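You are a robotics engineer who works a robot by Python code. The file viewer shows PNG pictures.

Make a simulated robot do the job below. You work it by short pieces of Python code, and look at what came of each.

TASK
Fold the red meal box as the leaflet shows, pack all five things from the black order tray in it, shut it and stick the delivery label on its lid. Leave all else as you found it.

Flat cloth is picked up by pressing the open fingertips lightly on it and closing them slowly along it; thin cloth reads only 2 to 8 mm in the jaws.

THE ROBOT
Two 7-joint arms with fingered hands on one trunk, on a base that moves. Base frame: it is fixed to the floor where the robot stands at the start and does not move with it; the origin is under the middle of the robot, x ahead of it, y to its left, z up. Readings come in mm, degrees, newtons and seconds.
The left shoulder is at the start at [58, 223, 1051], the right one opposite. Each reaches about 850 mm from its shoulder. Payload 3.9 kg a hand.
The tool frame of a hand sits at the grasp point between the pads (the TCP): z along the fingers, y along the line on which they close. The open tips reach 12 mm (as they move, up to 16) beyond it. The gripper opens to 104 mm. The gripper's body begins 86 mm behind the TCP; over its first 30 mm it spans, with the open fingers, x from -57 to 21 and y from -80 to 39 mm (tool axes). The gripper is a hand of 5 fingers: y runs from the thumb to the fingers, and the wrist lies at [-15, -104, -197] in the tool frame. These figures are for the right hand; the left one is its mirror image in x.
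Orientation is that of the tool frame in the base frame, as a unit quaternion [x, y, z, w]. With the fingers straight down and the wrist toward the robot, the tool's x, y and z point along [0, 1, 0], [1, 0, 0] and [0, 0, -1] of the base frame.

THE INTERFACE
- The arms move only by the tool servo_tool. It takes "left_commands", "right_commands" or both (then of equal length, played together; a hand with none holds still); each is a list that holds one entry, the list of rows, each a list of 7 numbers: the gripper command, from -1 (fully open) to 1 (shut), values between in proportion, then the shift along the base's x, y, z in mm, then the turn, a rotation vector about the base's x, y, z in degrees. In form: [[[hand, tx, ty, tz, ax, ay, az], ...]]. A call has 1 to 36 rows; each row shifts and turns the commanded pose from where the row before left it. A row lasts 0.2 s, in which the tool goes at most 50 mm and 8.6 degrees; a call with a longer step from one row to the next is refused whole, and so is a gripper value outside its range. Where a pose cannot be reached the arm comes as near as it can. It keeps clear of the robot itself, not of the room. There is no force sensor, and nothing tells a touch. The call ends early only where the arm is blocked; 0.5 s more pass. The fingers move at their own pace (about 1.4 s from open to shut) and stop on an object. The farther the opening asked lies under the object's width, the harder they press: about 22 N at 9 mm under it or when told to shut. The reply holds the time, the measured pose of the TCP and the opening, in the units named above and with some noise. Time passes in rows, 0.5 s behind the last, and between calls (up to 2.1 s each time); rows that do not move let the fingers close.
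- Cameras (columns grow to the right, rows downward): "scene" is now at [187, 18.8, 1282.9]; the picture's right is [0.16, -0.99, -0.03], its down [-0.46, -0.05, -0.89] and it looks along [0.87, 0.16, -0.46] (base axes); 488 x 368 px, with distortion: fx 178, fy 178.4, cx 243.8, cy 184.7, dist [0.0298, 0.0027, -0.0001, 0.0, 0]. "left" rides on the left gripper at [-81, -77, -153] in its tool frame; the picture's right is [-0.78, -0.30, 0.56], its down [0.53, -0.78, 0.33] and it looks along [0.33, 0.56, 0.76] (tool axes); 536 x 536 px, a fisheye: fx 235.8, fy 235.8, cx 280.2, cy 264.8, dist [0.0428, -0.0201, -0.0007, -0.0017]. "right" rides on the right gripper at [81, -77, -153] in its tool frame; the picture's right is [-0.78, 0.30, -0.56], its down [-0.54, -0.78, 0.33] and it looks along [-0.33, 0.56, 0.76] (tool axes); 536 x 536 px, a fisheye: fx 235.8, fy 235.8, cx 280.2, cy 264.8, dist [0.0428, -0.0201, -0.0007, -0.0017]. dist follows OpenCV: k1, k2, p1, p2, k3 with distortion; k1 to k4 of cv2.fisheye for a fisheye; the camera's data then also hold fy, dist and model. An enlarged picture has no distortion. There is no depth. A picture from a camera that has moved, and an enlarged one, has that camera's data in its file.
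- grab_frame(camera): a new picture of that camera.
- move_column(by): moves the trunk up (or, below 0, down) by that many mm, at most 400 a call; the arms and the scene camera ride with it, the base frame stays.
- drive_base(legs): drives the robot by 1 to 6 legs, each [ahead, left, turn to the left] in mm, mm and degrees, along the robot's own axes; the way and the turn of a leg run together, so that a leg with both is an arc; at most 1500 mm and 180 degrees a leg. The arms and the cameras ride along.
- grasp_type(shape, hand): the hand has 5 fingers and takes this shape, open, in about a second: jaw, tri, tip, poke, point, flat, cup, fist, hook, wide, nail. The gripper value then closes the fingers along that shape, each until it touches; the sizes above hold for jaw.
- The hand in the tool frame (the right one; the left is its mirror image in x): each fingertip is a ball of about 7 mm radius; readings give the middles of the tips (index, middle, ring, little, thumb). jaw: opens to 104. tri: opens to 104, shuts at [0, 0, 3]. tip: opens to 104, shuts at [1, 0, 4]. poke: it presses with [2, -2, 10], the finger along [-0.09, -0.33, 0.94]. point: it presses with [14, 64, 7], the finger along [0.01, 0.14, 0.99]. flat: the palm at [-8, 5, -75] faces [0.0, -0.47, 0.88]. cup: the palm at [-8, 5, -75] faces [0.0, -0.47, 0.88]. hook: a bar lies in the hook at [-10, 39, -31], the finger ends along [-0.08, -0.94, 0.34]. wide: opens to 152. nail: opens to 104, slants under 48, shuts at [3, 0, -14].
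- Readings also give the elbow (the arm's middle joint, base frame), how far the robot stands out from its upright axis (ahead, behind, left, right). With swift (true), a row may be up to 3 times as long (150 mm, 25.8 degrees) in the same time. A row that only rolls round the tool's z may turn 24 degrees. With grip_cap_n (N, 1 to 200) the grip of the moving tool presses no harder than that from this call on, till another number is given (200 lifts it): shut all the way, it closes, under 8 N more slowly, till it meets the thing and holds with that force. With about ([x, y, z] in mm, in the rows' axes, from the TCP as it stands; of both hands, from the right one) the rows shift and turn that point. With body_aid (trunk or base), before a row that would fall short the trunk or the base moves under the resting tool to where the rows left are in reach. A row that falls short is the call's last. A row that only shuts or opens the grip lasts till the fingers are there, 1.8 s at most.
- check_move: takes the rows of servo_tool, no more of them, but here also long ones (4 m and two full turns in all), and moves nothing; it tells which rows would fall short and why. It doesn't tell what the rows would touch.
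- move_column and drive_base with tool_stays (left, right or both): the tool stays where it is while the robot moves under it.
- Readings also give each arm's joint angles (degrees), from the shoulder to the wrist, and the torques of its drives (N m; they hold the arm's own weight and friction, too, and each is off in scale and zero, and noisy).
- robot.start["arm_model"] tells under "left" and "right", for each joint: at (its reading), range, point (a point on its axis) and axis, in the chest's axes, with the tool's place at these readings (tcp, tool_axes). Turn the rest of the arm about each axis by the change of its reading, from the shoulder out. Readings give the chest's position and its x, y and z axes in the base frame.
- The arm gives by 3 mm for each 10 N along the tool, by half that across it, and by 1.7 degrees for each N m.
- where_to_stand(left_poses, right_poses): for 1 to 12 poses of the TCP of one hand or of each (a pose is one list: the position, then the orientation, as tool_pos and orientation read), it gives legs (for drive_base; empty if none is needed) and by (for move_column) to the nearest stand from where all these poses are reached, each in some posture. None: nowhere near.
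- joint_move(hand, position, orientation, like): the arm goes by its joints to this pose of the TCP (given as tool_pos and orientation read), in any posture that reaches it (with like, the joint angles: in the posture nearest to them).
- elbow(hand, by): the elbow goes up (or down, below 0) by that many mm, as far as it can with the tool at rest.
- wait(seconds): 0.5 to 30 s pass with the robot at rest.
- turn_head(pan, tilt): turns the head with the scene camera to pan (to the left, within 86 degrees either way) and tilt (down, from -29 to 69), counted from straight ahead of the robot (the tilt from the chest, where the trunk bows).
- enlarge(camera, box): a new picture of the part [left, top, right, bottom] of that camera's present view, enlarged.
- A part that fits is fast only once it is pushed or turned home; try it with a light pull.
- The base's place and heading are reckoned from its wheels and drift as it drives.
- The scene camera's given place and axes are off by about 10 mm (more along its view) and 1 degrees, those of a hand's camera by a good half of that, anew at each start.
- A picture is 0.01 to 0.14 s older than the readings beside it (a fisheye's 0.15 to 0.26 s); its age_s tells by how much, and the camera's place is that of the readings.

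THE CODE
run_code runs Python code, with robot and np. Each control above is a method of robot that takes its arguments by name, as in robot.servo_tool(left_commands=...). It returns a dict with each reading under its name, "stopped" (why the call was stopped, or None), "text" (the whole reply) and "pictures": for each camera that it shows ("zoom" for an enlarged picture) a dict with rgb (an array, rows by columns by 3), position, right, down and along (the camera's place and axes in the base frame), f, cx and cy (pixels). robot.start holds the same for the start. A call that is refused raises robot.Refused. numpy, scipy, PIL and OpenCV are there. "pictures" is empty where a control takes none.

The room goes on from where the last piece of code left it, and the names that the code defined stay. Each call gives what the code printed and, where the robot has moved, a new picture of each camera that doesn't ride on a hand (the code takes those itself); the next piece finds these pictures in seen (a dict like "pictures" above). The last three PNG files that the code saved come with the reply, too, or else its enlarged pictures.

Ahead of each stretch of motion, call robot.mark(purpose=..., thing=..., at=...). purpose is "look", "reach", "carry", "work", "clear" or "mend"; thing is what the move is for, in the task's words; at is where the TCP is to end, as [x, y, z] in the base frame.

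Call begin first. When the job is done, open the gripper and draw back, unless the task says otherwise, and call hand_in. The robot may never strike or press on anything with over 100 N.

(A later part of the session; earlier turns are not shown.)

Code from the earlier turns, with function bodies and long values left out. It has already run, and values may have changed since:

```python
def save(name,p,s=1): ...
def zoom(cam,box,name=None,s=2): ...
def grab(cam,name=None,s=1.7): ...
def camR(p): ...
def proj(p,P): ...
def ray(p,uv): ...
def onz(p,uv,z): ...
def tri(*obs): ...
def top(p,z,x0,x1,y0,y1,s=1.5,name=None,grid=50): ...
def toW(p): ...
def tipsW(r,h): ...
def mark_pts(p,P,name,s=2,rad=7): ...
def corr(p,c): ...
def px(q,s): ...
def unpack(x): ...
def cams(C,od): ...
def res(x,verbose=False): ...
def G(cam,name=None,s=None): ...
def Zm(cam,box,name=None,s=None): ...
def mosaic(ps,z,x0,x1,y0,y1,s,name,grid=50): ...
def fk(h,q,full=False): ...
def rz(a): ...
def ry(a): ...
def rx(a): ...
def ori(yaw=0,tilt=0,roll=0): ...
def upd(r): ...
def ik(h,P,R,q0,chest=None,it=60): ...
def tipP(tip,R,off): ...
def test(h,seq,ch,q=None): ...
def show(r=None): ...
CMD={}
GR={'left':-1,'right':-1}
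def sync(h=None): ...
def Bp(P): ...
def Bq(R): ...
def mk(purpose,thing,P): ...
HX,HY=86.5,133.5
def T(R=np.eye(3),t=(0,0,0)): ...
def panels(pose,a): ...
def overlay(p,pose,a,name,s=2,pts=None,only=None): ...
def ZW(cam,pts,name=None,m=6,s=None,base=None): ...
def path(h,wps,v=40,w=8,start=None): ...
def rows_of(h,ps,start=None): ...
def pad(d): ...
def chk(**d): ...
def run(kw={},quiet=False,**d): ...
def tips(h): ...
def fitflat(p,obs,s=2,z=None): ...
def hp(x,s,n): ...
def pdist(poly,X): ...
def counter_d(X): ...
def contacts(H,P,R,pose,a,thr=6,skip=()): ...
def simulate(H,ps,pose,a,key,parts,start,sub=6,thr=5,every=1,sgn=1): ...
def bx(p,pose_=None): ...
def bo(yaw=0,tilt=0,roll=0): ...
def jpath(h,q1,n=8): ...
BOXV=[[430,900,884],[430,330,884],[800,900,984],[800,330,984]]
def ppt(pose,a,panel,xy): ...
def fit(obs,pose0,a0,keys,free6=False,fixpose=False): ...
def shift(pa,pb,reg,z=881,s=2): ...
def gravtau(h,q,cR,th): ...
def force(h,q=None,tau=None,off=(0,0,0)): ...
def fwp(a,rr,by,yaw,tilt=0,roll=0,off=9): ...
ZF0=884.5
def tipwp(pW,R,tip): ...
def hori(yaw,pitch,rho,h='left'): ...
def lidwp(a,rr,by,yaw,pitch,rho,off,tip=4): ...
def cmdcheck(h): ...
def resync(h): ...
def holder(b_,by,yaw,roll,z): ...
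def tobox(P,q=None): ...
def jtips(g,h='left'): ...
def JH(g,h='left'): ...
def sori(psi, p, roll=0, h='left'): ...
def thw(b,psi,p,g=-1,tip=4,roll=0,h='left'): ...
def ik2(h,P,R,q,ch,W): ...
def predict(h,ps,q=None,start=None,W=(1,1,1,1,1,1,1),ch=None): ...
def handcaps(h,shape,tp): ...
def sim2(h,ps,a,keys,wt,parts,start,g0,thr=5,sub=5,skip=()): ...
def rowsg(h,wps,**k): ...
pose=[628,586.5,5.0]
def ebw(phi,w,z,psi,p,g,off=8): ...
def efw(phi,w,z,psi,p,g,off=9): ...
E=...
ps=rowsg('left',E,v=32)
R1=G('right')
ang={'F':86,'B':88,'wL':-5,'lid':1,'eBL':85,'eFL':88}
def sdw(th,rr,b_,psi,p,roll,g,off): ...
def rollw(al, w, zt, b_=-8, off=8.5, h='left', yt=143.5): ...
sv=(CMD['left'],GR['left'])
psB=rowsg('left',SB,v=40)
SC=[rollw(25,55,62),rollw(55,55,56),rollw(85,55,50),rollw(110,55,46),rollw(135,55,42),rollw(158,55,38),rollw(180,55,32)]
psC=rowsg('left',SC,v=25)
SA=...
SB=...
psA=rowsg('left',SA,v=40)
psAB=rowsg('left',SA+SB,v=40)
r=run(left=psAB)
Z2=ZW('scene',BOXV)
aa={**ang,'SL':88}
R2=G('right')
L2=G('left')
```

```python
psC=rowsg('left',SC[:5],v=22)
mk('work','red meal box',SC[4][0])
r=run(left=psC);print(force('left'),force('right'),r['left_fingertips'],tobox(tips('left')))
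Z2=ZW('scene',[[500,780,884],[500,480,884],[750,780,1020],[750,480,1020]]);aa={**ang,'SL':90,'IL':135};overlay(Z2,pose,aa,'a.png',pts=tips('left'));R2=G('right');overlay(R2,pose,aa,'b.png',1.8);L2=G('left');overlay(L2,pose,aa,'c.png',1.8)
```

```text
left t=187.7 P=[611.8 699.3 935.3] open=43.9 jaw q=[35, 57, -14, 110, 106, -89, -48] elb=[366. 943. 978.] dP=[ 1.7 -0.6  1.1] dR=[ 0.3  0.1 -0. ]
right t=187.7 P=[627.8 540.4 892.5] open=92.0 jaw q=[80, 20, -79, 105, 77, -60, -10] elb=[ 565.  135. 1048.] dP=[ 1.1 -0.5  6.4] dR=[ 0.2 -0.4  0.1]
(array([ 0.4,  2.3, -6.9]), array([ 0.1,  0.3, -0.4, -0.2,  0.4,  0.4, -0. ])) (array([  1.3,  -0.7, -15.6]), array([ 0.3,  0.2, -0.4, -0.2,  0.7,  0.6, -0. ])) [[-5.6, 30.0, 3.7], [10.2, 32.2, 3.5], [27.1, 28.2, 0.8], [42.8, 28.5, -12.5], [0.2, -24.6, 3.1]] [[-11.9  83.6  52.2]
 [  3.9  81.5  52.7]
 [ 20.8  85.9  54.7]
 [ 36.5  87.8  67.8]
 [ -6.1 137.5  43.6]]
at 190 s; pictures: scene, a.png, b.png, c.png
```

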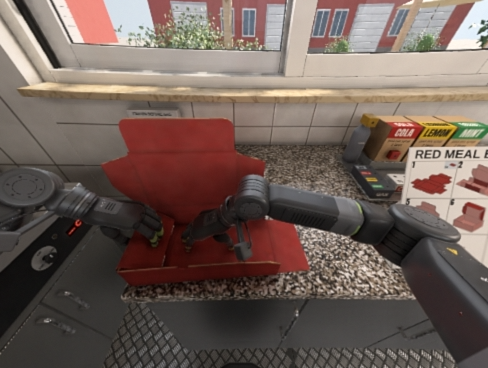

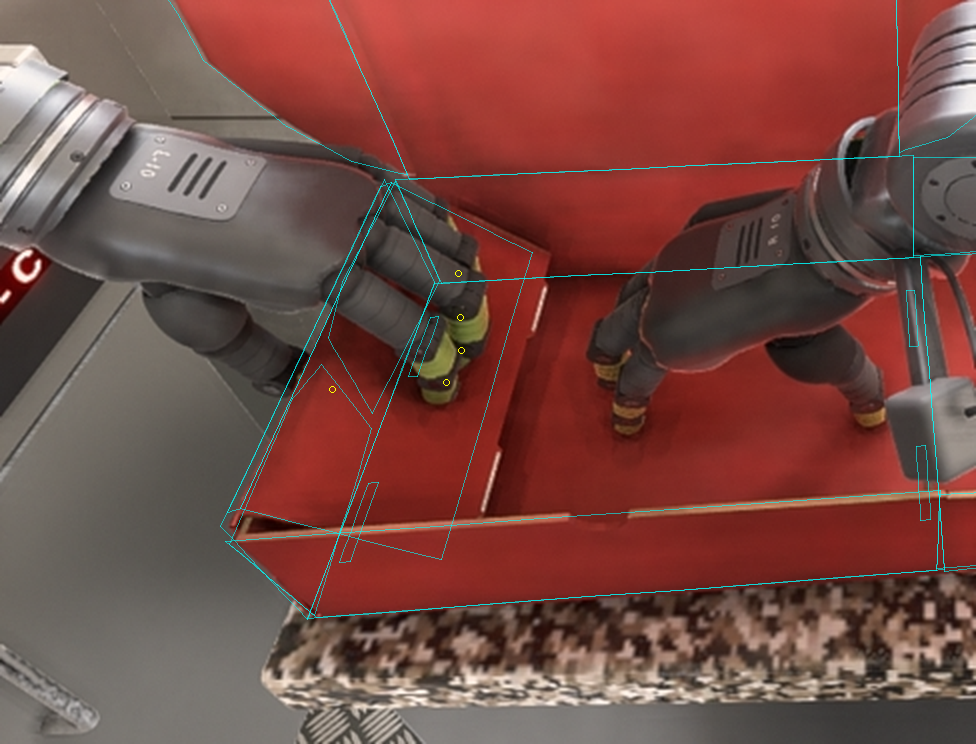

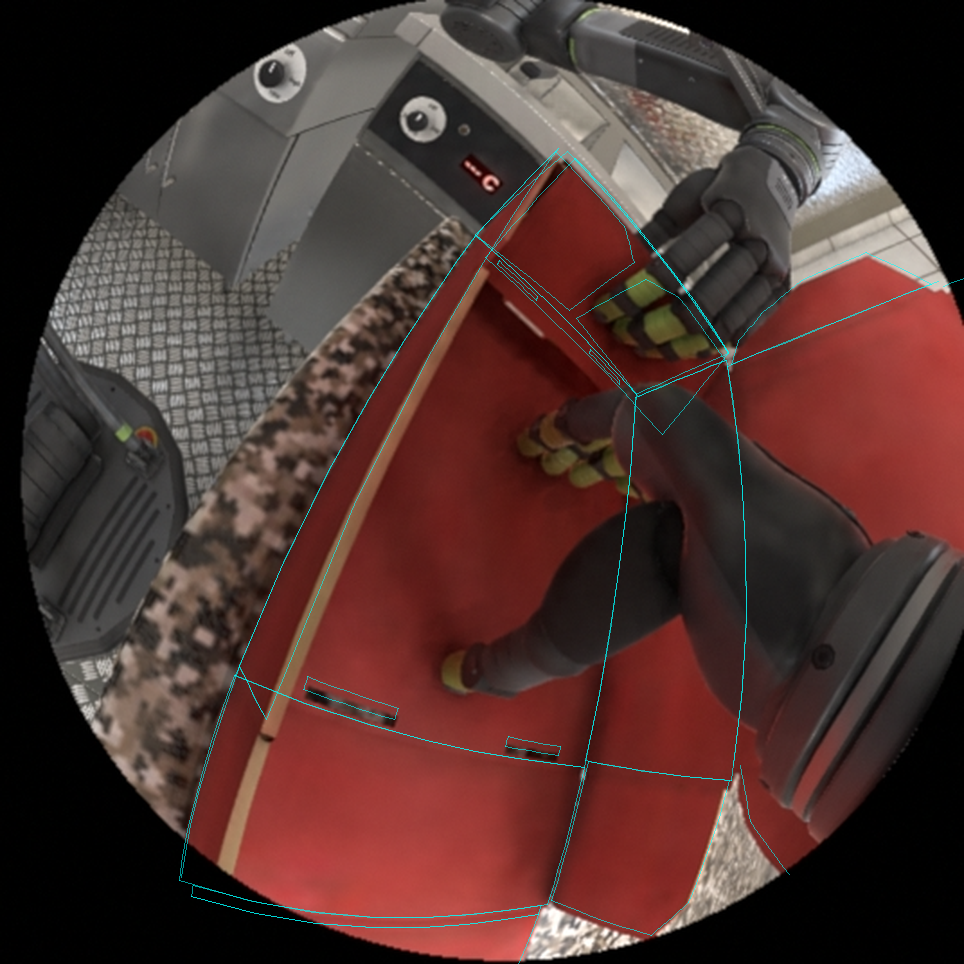

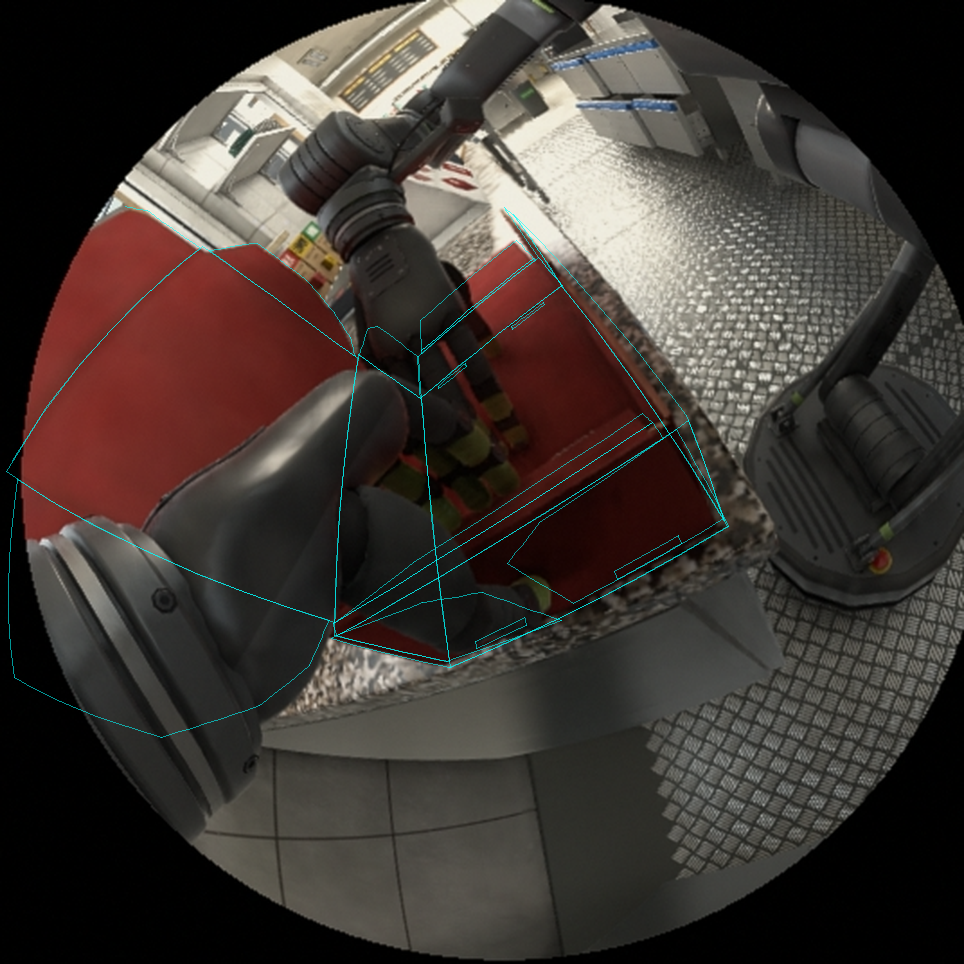

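```python
fin=(bx([-8,130.5,27]),sori(-90,90,90),1.0)
psC=rowsg('left',[rollw(152,56,38),rollw(168,57,32)+(2,),fin+(2,)],v=12)+[fin]*3
mk('work','red meal box',fin[0])
r=run(left=psC);print(force('left'),force('right'),r['left_fingertips'],tobox(tips('left')))
Z2=ZW('scene',[[500,780,884],[500,540,884],[750,780,980],[750,540,980]]);aa={**ang,'SL':90,'IL':180};overlay(Z2,pose,aa,'a.png',pts=tips('left'));R2=Zm('right',[240,70,440,270],'b.png');L2=G('left');overlay(L2,pose,aa,'c.png',1.8)
```

```text
left t=192.5 P=[610.  712.2 917. ] open=29.4 jaw q=[38, 58, -19, 112, 99, -91, -46] elb=[370. 946. 986.] dP=[ 1.3 -3.6  5.5] dR=[-0.4 -0.3  0. ]
right t=192.5 P=[627.3 539.5 892.6] open=94.1 jaw q=[80, 19, -80, 104, 77, -60, -10] elb=[ 567.  133. 1047.] dP=[ 0.6 -1.4  6.5] dR=[ 0.1 -0.2  0.1]
(array([ -0.7,  10.4, -12.6]), array([ 0.4,  0.4, -0.7,  0.2,  0. ,  0.4, -0. ])) (array([  1.7,  -2.4, -14.6]), array([ 0.2,  0.2, -0.2, -0.2,  0.7,  0.6, -0. ])) [[-7.2, 23.5, 4.3], [10.7, 23.4, 3.1], [26.6, 23.5, 0.1], [43.3, 20.3, -12.2], [-0.6, -12.2, 0.8]] [[-14.2 103.2  28.3]
 [  3.7 103.4  29.6]
 [ 19.6 103.3  32.7]
 [ 36.3 106.6  45.1]
 [ -7.6 139.   31.6]]
at 195 s; pictures: scene, a.png, b.png, c.png
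```

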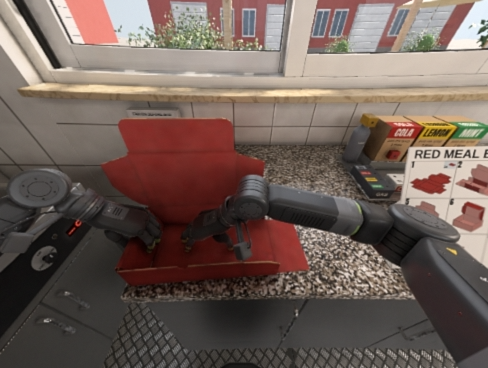

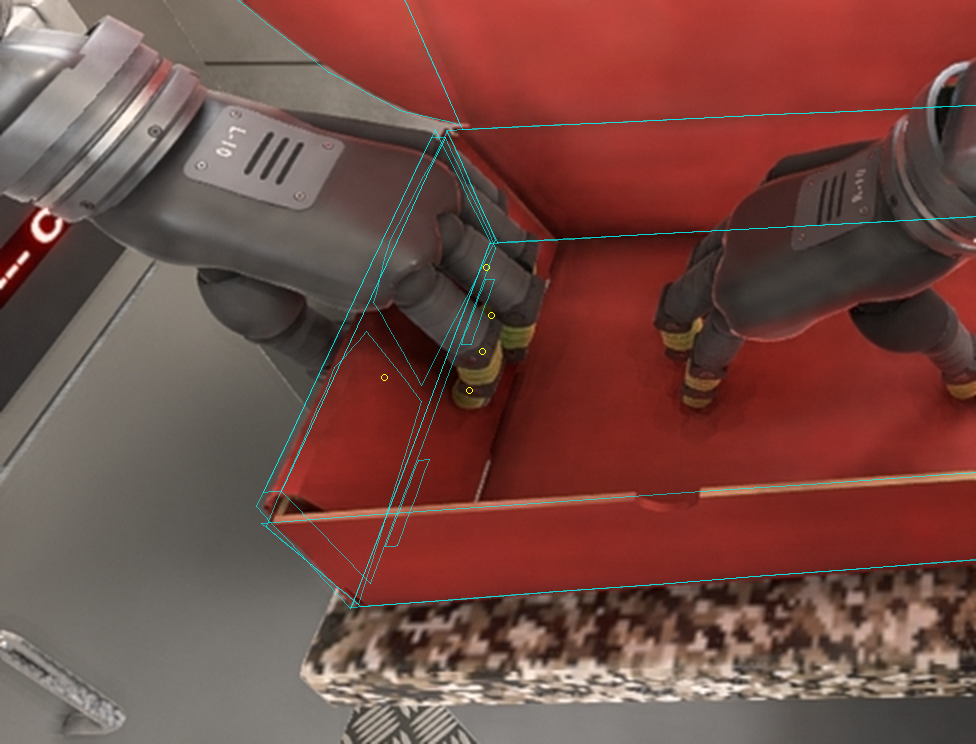

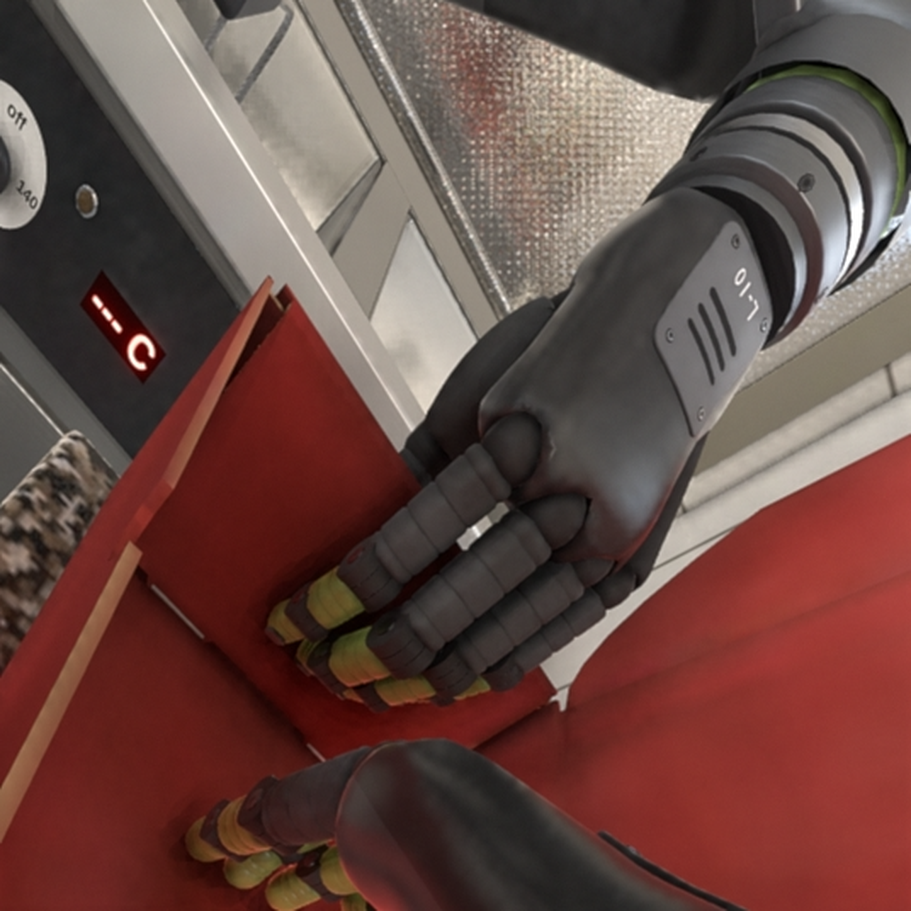

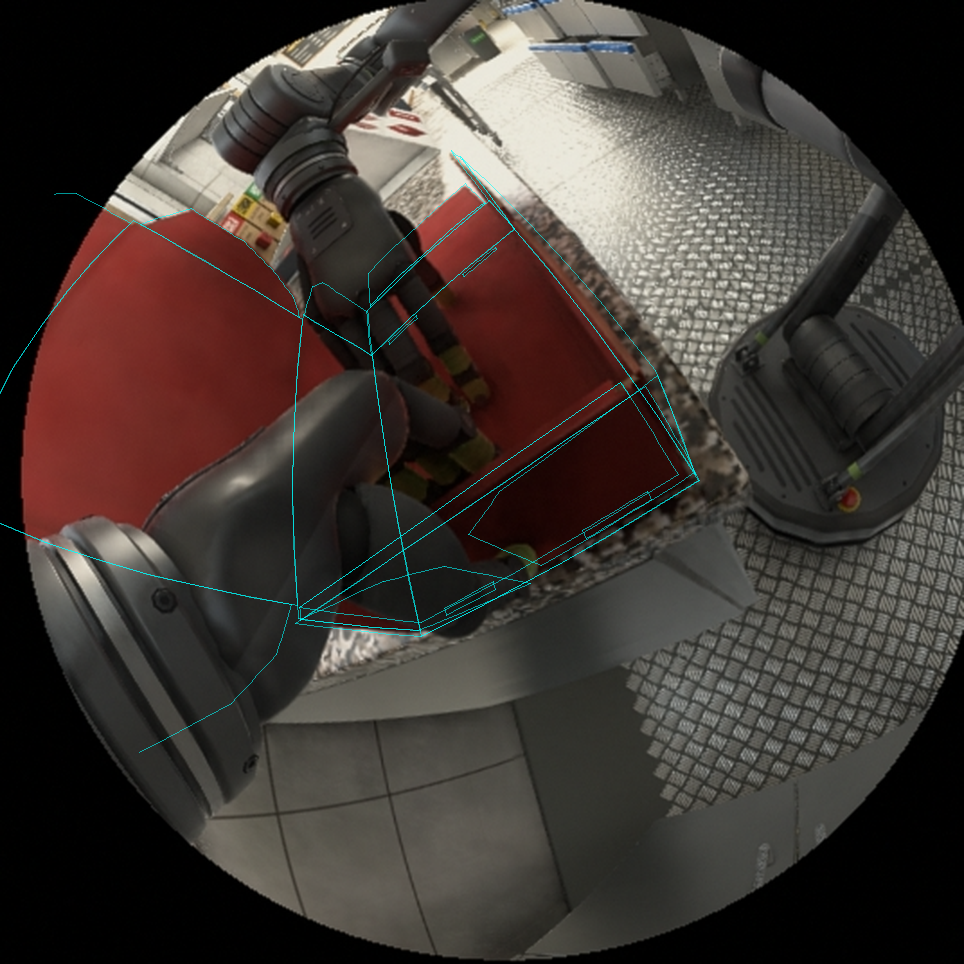

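```python
print(pose,ang)
show()
ps_=G('scene','s.png'); pl_=G('left','l.png'); pr_=G('right','r.png')
```

```text
[628, 586.5, 5.0] {'F': 86, 'B': 88, 'wL': -5, 'lid': 1, 'eBL': 85, 'eFL': 88}
left t=192.5 P=[610.  712.2 917. ] open=29.4 jaw q=[38, 58, -19, 112, 99, -91, -46] elb=[370. 946. 986.] dP=[ 1.3 -3.6  5.5] dR=[-0.4 -0.3  0. ]
right t=192.5 P=[627.3 539.5 892.6] open=94.1 jaw q=[80, 19, -80, 104, 77, -60, -10] elb=[ 567.  133. 1047.] dP=[ 0.6 -1.4  6.5] dR=[ 0.1 -0.2  0.1]
at 198 s; pictures: s.png, l.png, r.png
```

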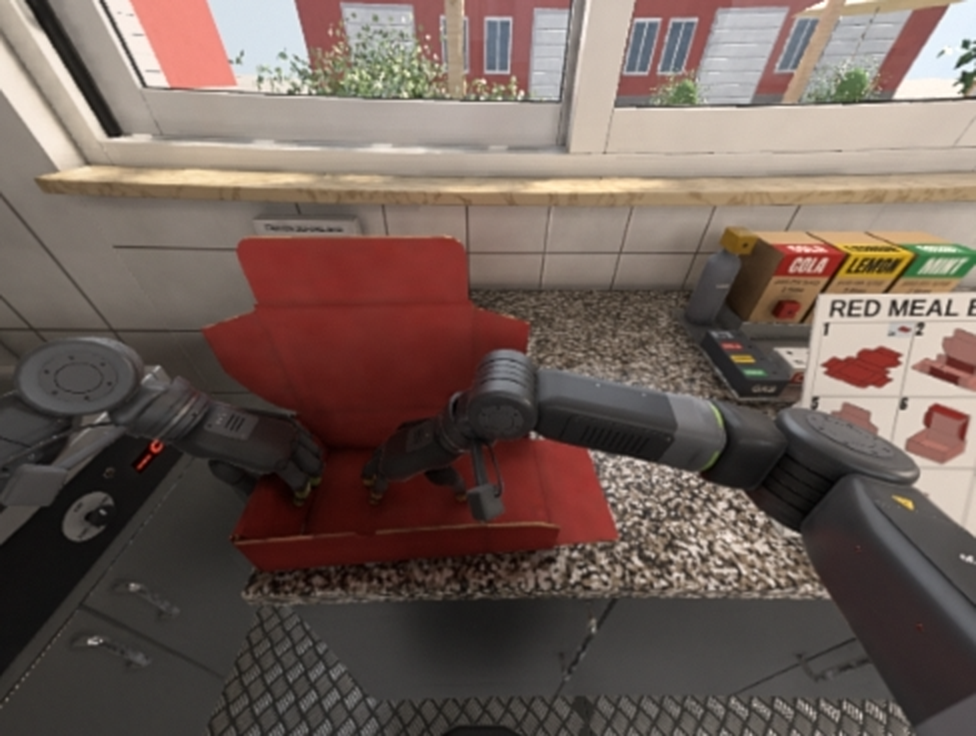

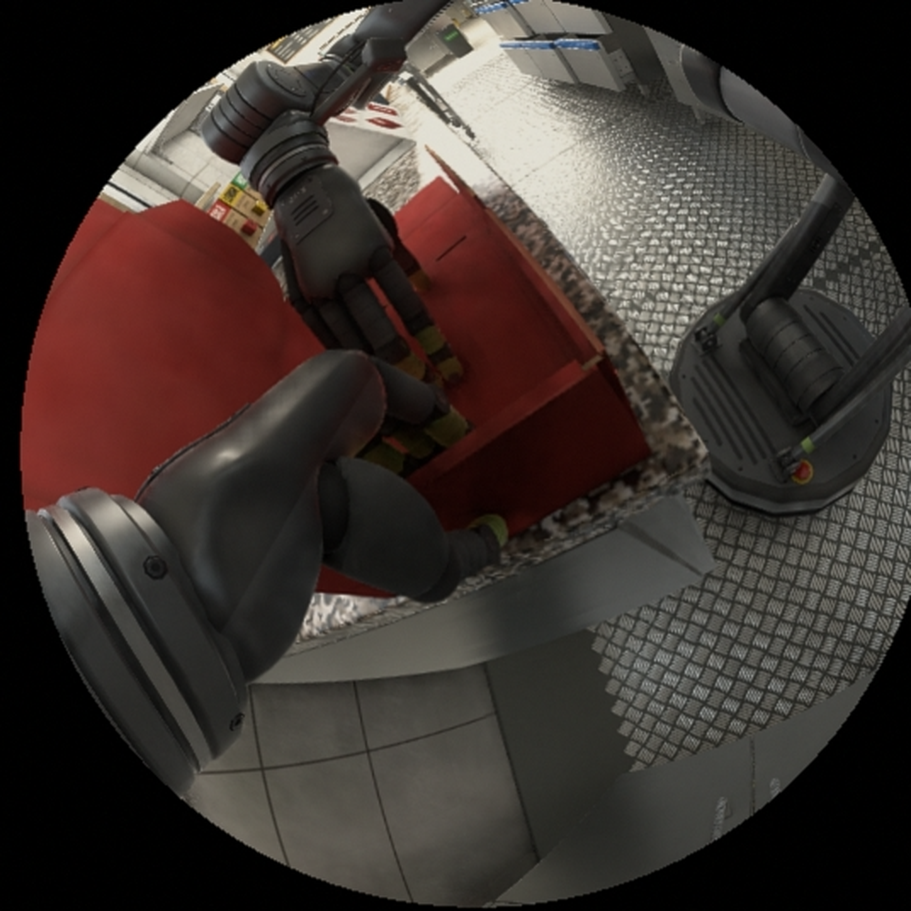

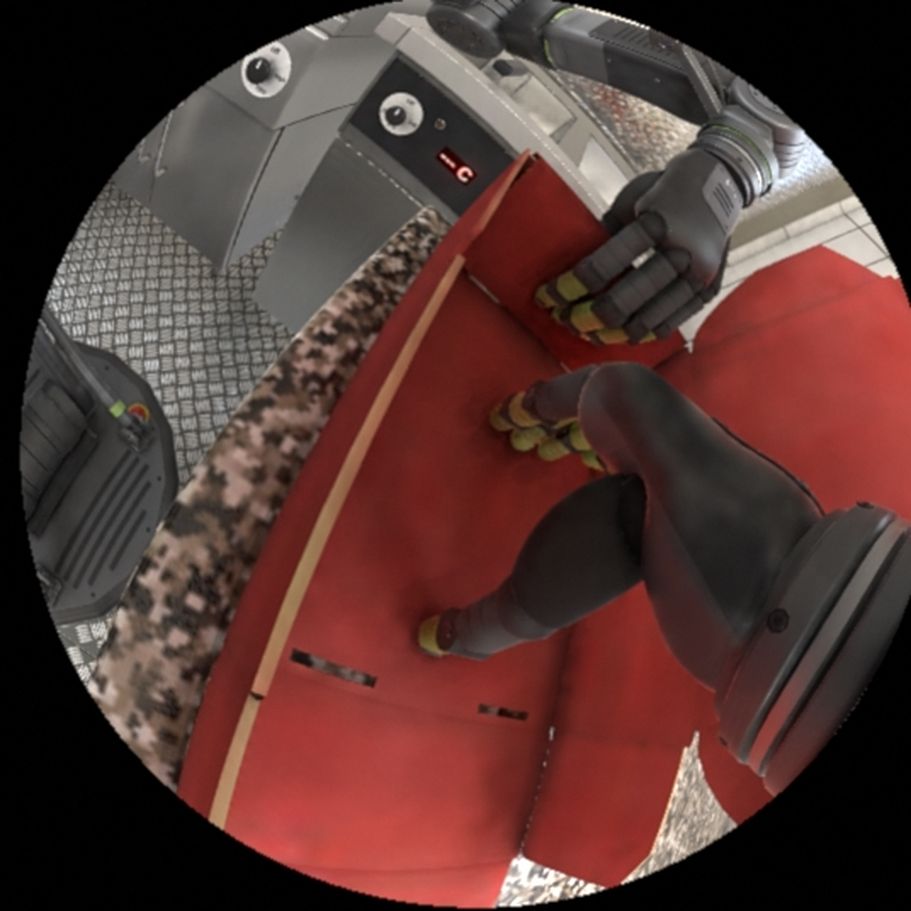

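```python
z1=ZW('right',[bx([-90,135,0]),bx([90,135,0]),bx([-90,135,90]),bx([90,135,90]),bx([-90,80,0]),bx([90,80,0])],'z1.png')
z2=ZW('scene',[bx([-90,145,0]),bx([90,145,0]),bx([-90,145,90]),bx([90,145,90]),bx([-90,60,0]),bx([90,60,0])],'z2.png')
z3=ZW('left',[bx([-90,145,0]),bx([20,145,0]),bx([-90,145,90]),bx([20,145,90]),bx([-90,90,0]),bx([20,90,0])],'z3.png')
```

```text
at 203 s; pictures: z1.png, z2.png, z3.png
```

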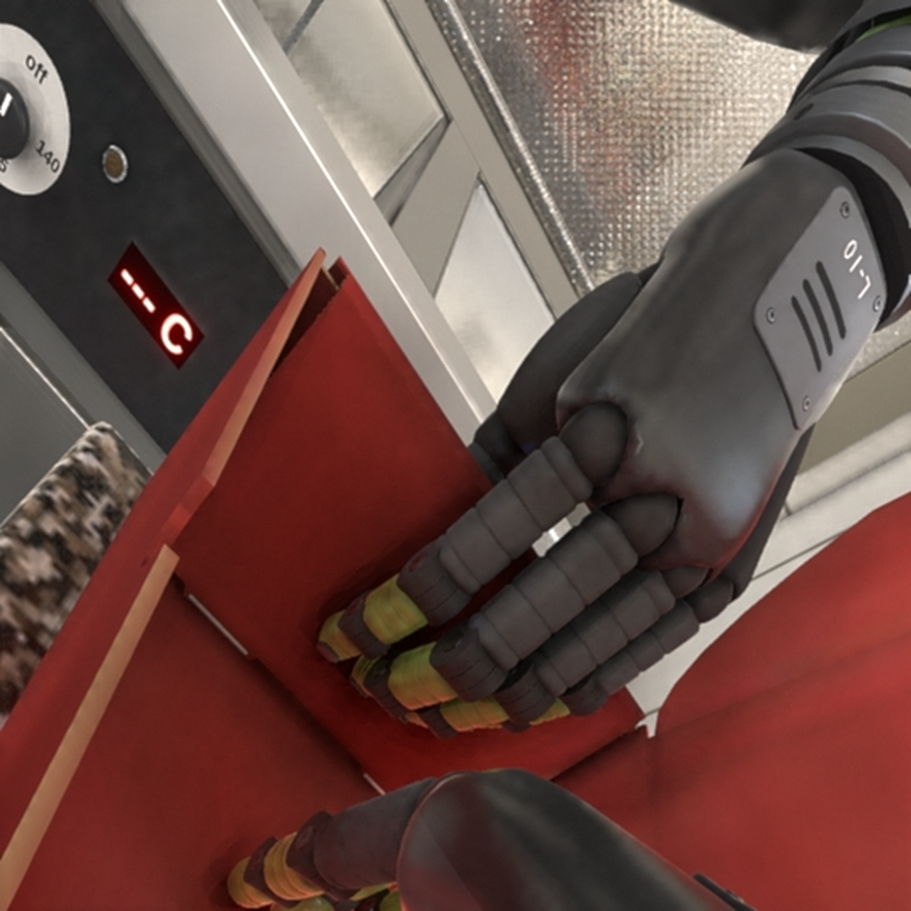

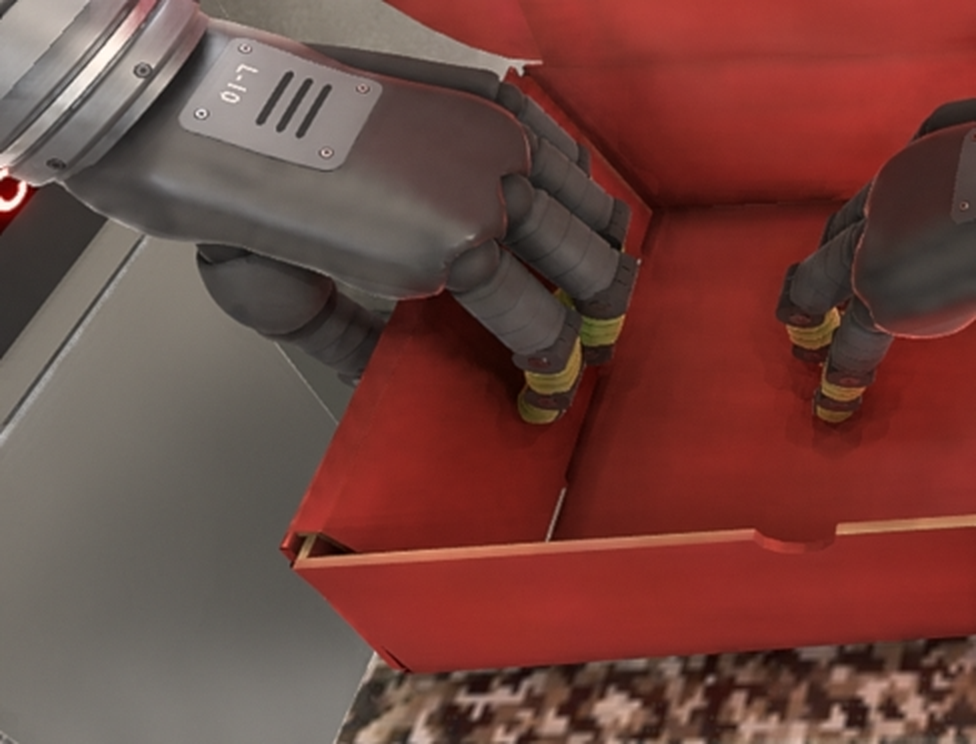

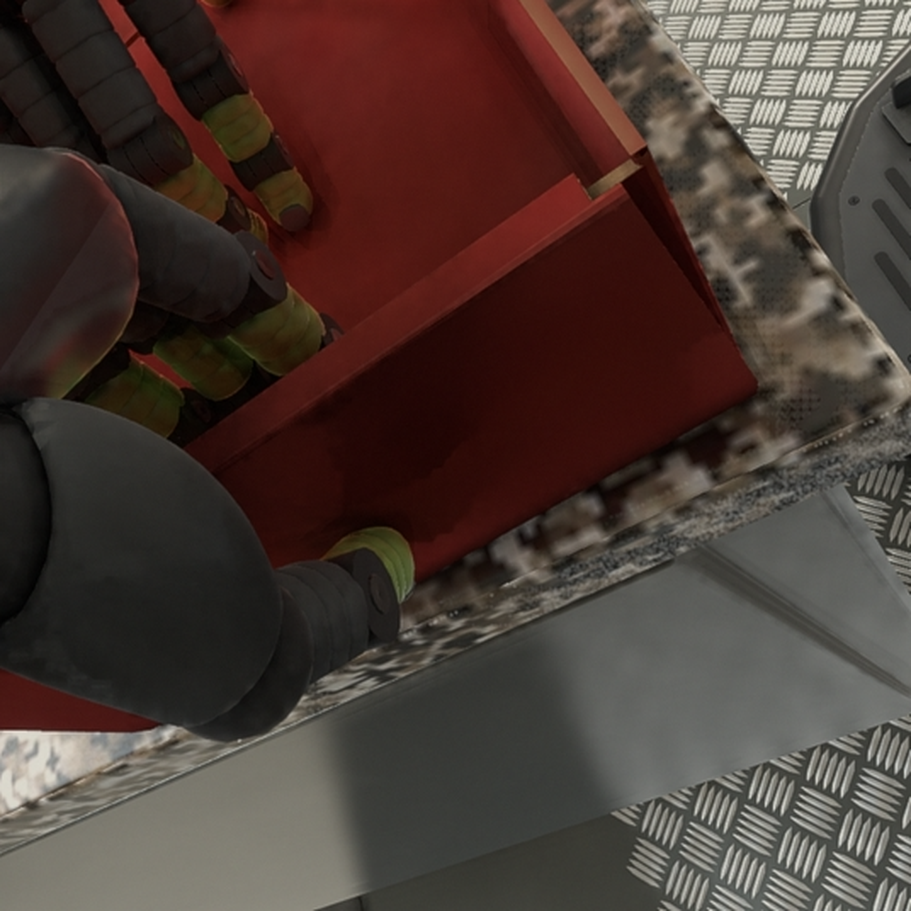

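```python
def T3(*o):
    X,r=tri(*[(p,px(q,s)) for p,s,q in o]);return np.round(tobox(X),1),r
print('tab back end',T3((z1,1.7,(246,653)),(z2,2,(565,488))))
print('tab on floor', np.round(tobox(onz(z1,px((246,653),1.7),ZF0)),1),np.round(tobox(onz(z1,px((188,596),1.7),ZF0)),1),np.round(tobox(onz(z2,px((565,488),2),ZF0)),1))
print('front wall top-left',T3((z1,1.7,(321,248)),(z2,2,(295,567)),(z3,1.7,(642,151))))
print('spine inner front',T3((z1,1.7,(352,277)),(z2,2,(303,535)),(z3,1.7,(590,198))))
print('outer top front',T3((z1,1.7,(341,259)),(z2,2,(281,548)),(z3,1.7,(622,190))))
print('outer bottom front',np.round(tobox(onz(z3,px((757,394),1.7),ZF0-2)),1),np.round(tobox(onz(z2,px((408,672),2),ZF0-2)),1))
print(np.round(tobox(tips('left')),1)); print(force('left'),force('right'))
```

```text
tab back end (array([-28.8, 101.1,  -1.2]), [0.6, 0.6])
tab on floor [-28.8  99.6   0. ] [-55.7  98.9   0. ] [-30.1 100.3   0. ]
front wall top-left (array([-89.3, 127. ,  78.3]), [0.7, 1.9, 1.4])
spine inner front (array([-80.3, 128.8,  79.2]), [1.6, 2.3, 0.9])
outer top front (array([-84.3, 131.7,  79.6]), [1.3, 2.3, 1.5])
outer bottom front [-82.7 131.2  -2. ] [-85.2 130.7  -2. ]
[[-14.2 103.2  28.3]
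 [  3.7 103.4  29.6]
 [ 19.6 103.3  32.7]
 [ 36.3 106.6  45.1]
 [ -7.6 139.   31.6]]
(array([ -0.7,  10.4, -12.6]), array([ 0.4,  0.4, -0.7,  0.2,  0. ,  0.4, -0. ])) (array([  1.7,  -2.4, -14.6]), array([ 0.2,  0.2, -0.2, -0.2,  0.7,  0.6, -0. ]))
at 203 s; pictures: none, as the robot has not moved
```

```python
z4=ZW('right',[bx([-70,100,0]),bx([-20,100,0]),bx([-70,110,25]),bx([-20,90,0])],'z4.png')
z5=ZW('scene',[bx([-70,100,0]),bx([-20,100,0]),bx([-70,110,25]),bx([-20,90,0])],'z5.png')
z6=ZW('right',[bx([-70,-140,0]),bx([70,-140,0]),bx([-70,-115,0]),bx([70,-115,0])],'z6.png')
print(np.round(tobox(z4['position'])),np.round(tobox(z5['position'])))
```

```text
[-107. -119.  145.] [-284. -112.  454.]
at 207 s; pictures: z4.png, z5.png, z6.png
```

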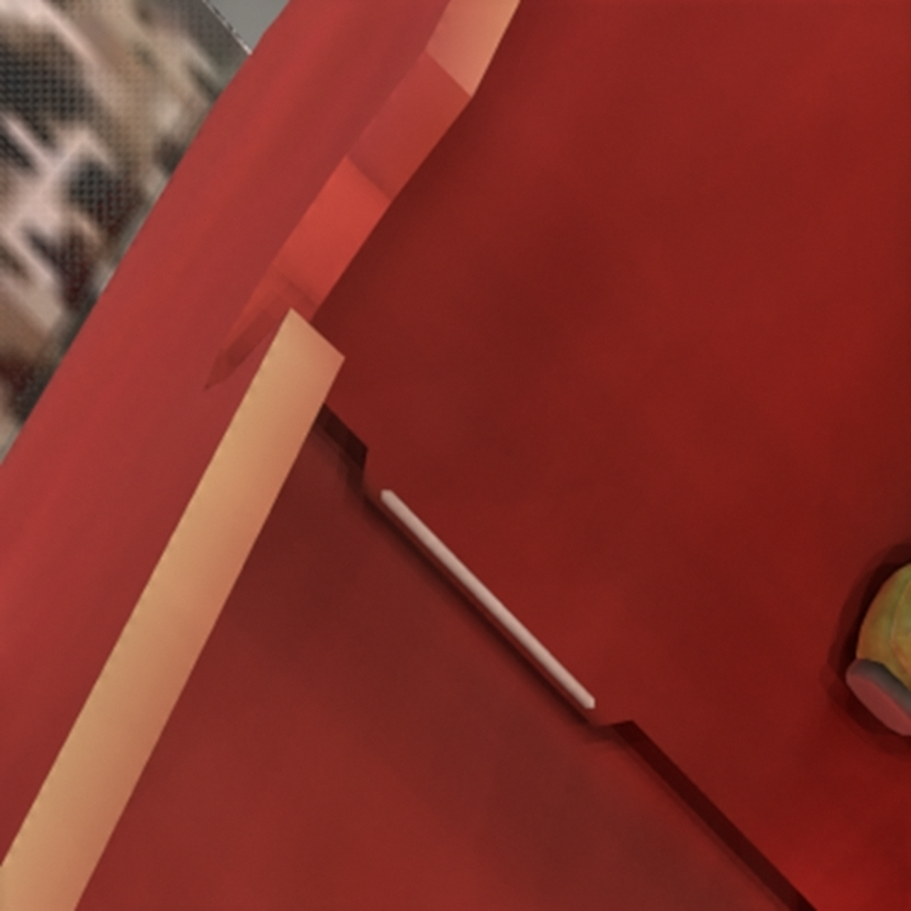

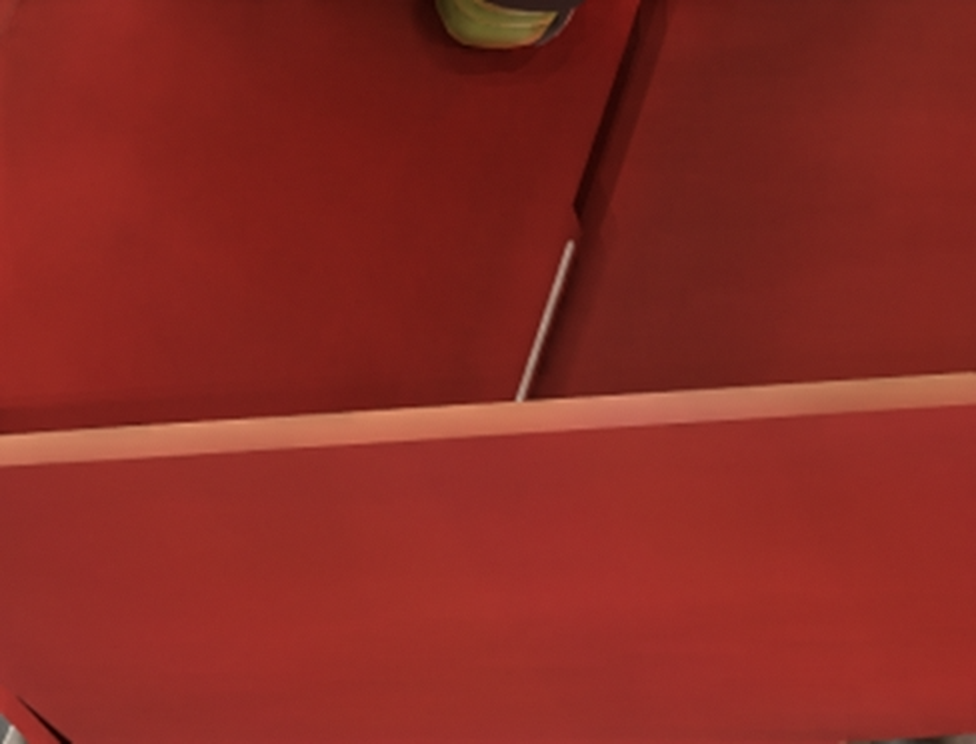

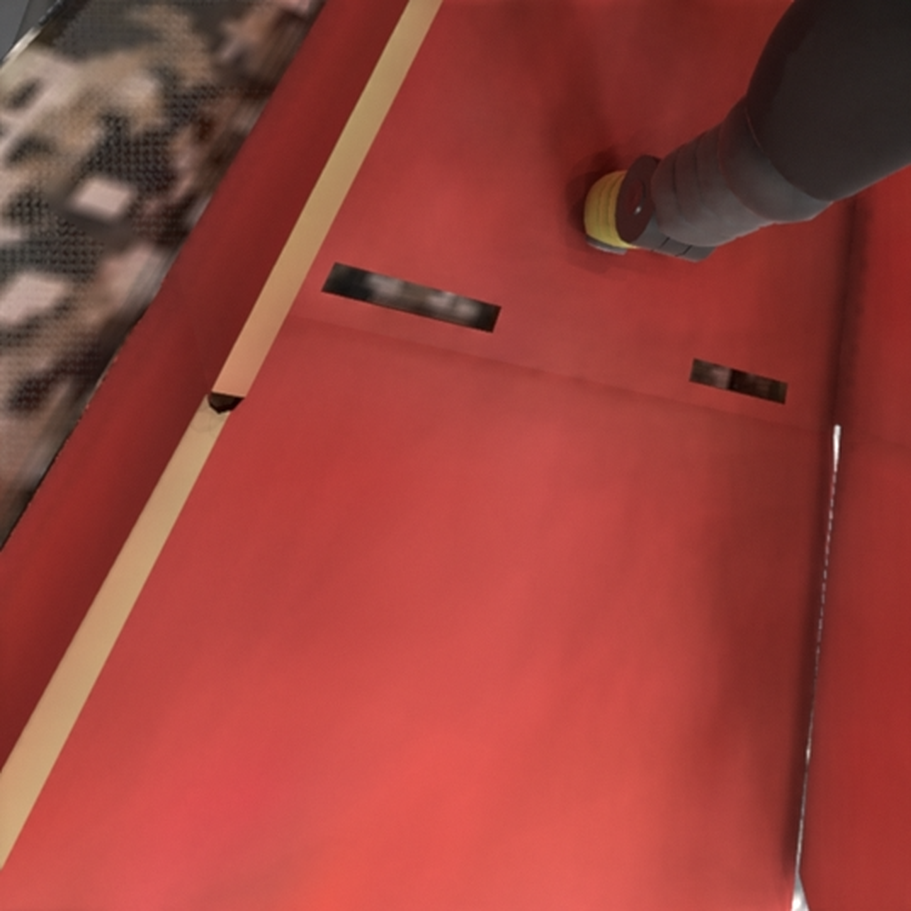

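```python
z7=ZW('scene',[bx([-75,-290,0]),bx([-20,-290,0]),bx([-75,-310,0]),bx([-20,-310,0])],'z7.png')
z8=ZW('scene',[bx([-95,-120,0]),bx([95,-120,0]),bx([-95,-310,0]),bx([95,-310,0])],'z8.png')
for q in [(340,263),(322,291),(502,305),(494,332),(696,359),(690,381),(787,382),(785,404),(290,318),(830,437)]:
    print(q,np.round(tobox(onz(z6,px(q,1.7),ZF0)),1))
for q in [(384,494),(592,705),(368,449),(634,722),(366,490),(597,725)]:
    print(q,np.round(tobox(onz(z4,px(q,1.7),ZF0)),1))
print(T3((z4,1.7,(592,705)),(z5,2,(570,243))),T3((z4,1.7,(634,722)),(z5,2,(574,208))))
```

```text
(340, 263) [ -60.2 -126.9    0. ]
(322, 291) [ -61.  -131.5    0. ]
(502, 305) [ -25.5 -126.9    0. ]
(494, 332) [ -25.2 -131.6    0. ]
(696, 359) [  30.9 -127.5    0. ]
(690, 381) [  30.4 -132.1    0. ]
(787, 382) [  65.3 -127.4    0. ]
(785, 404) [  65.7 -132.2    0. ]
(290, 318) [ -64.1 -136.2    0. ]
(830, 437) [  86.  -137.1    0. ]
(384, 494) [-54.7 101.2   0. ]
(592, 705) [-27.8 101.2   0. ]
(368, 449) [-57.8 104.3   0. ]
(634, 722) [-22.9 104.1   0. ]
(366, 490) [-56.4  99.6   0. ]
(597, 725) [-26.6  99.5   0. ]
(array([-28.8, 101.3,  -0.7]), [1.2, 1.2]) (array([-25.3, 101.3,   1.1]), [1.5, 1.5])
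at 210 s; pictures: z7.png, z8.png
```

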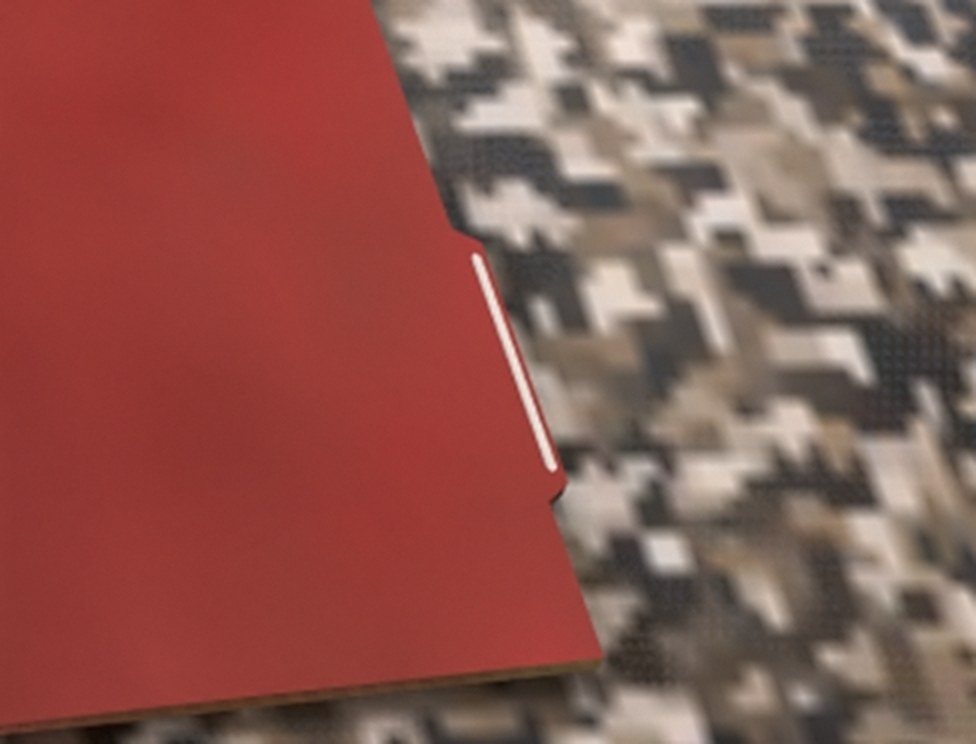

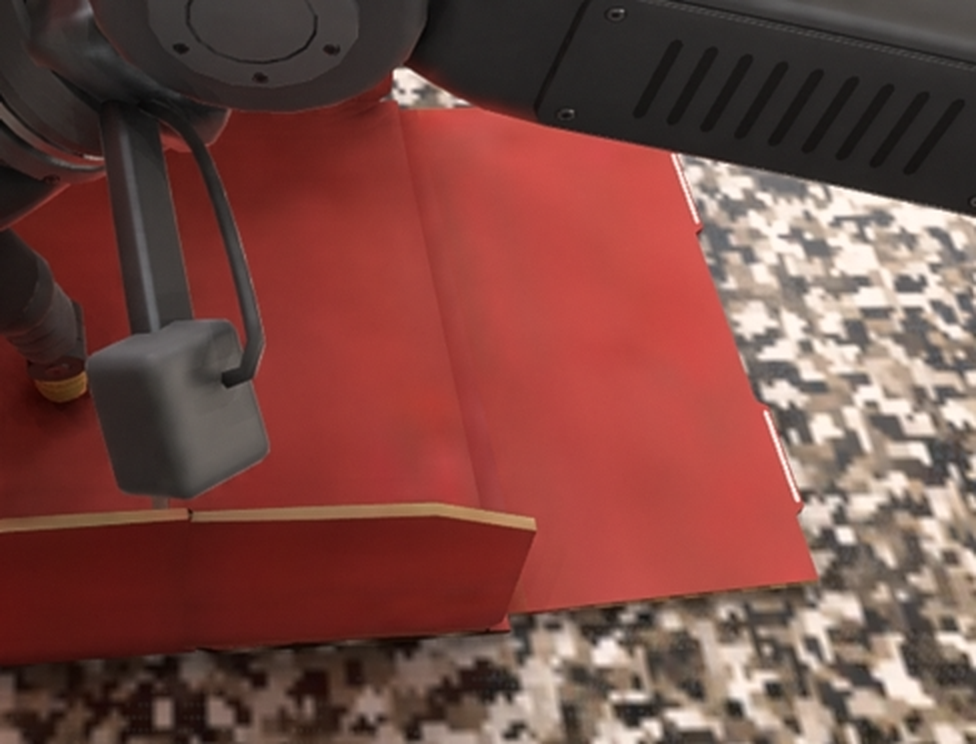

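```python
c_=[bx([-95,120,65]),bx([-70,140,90]),bx([-95,140,90]),bx([-70,120,65])]
z9=ZW('right',c_,'z9.png',m=10);z10=ZW('scene',c_,'z10.png',m=8);z11=ZW('left',c_,'z11.png',m=10)
print(np.round(tobox(z11['position'])))
```

```text
[-84. 203. 180.]
at 214 s; pictures: z9.png, z10.png, z11.png
```

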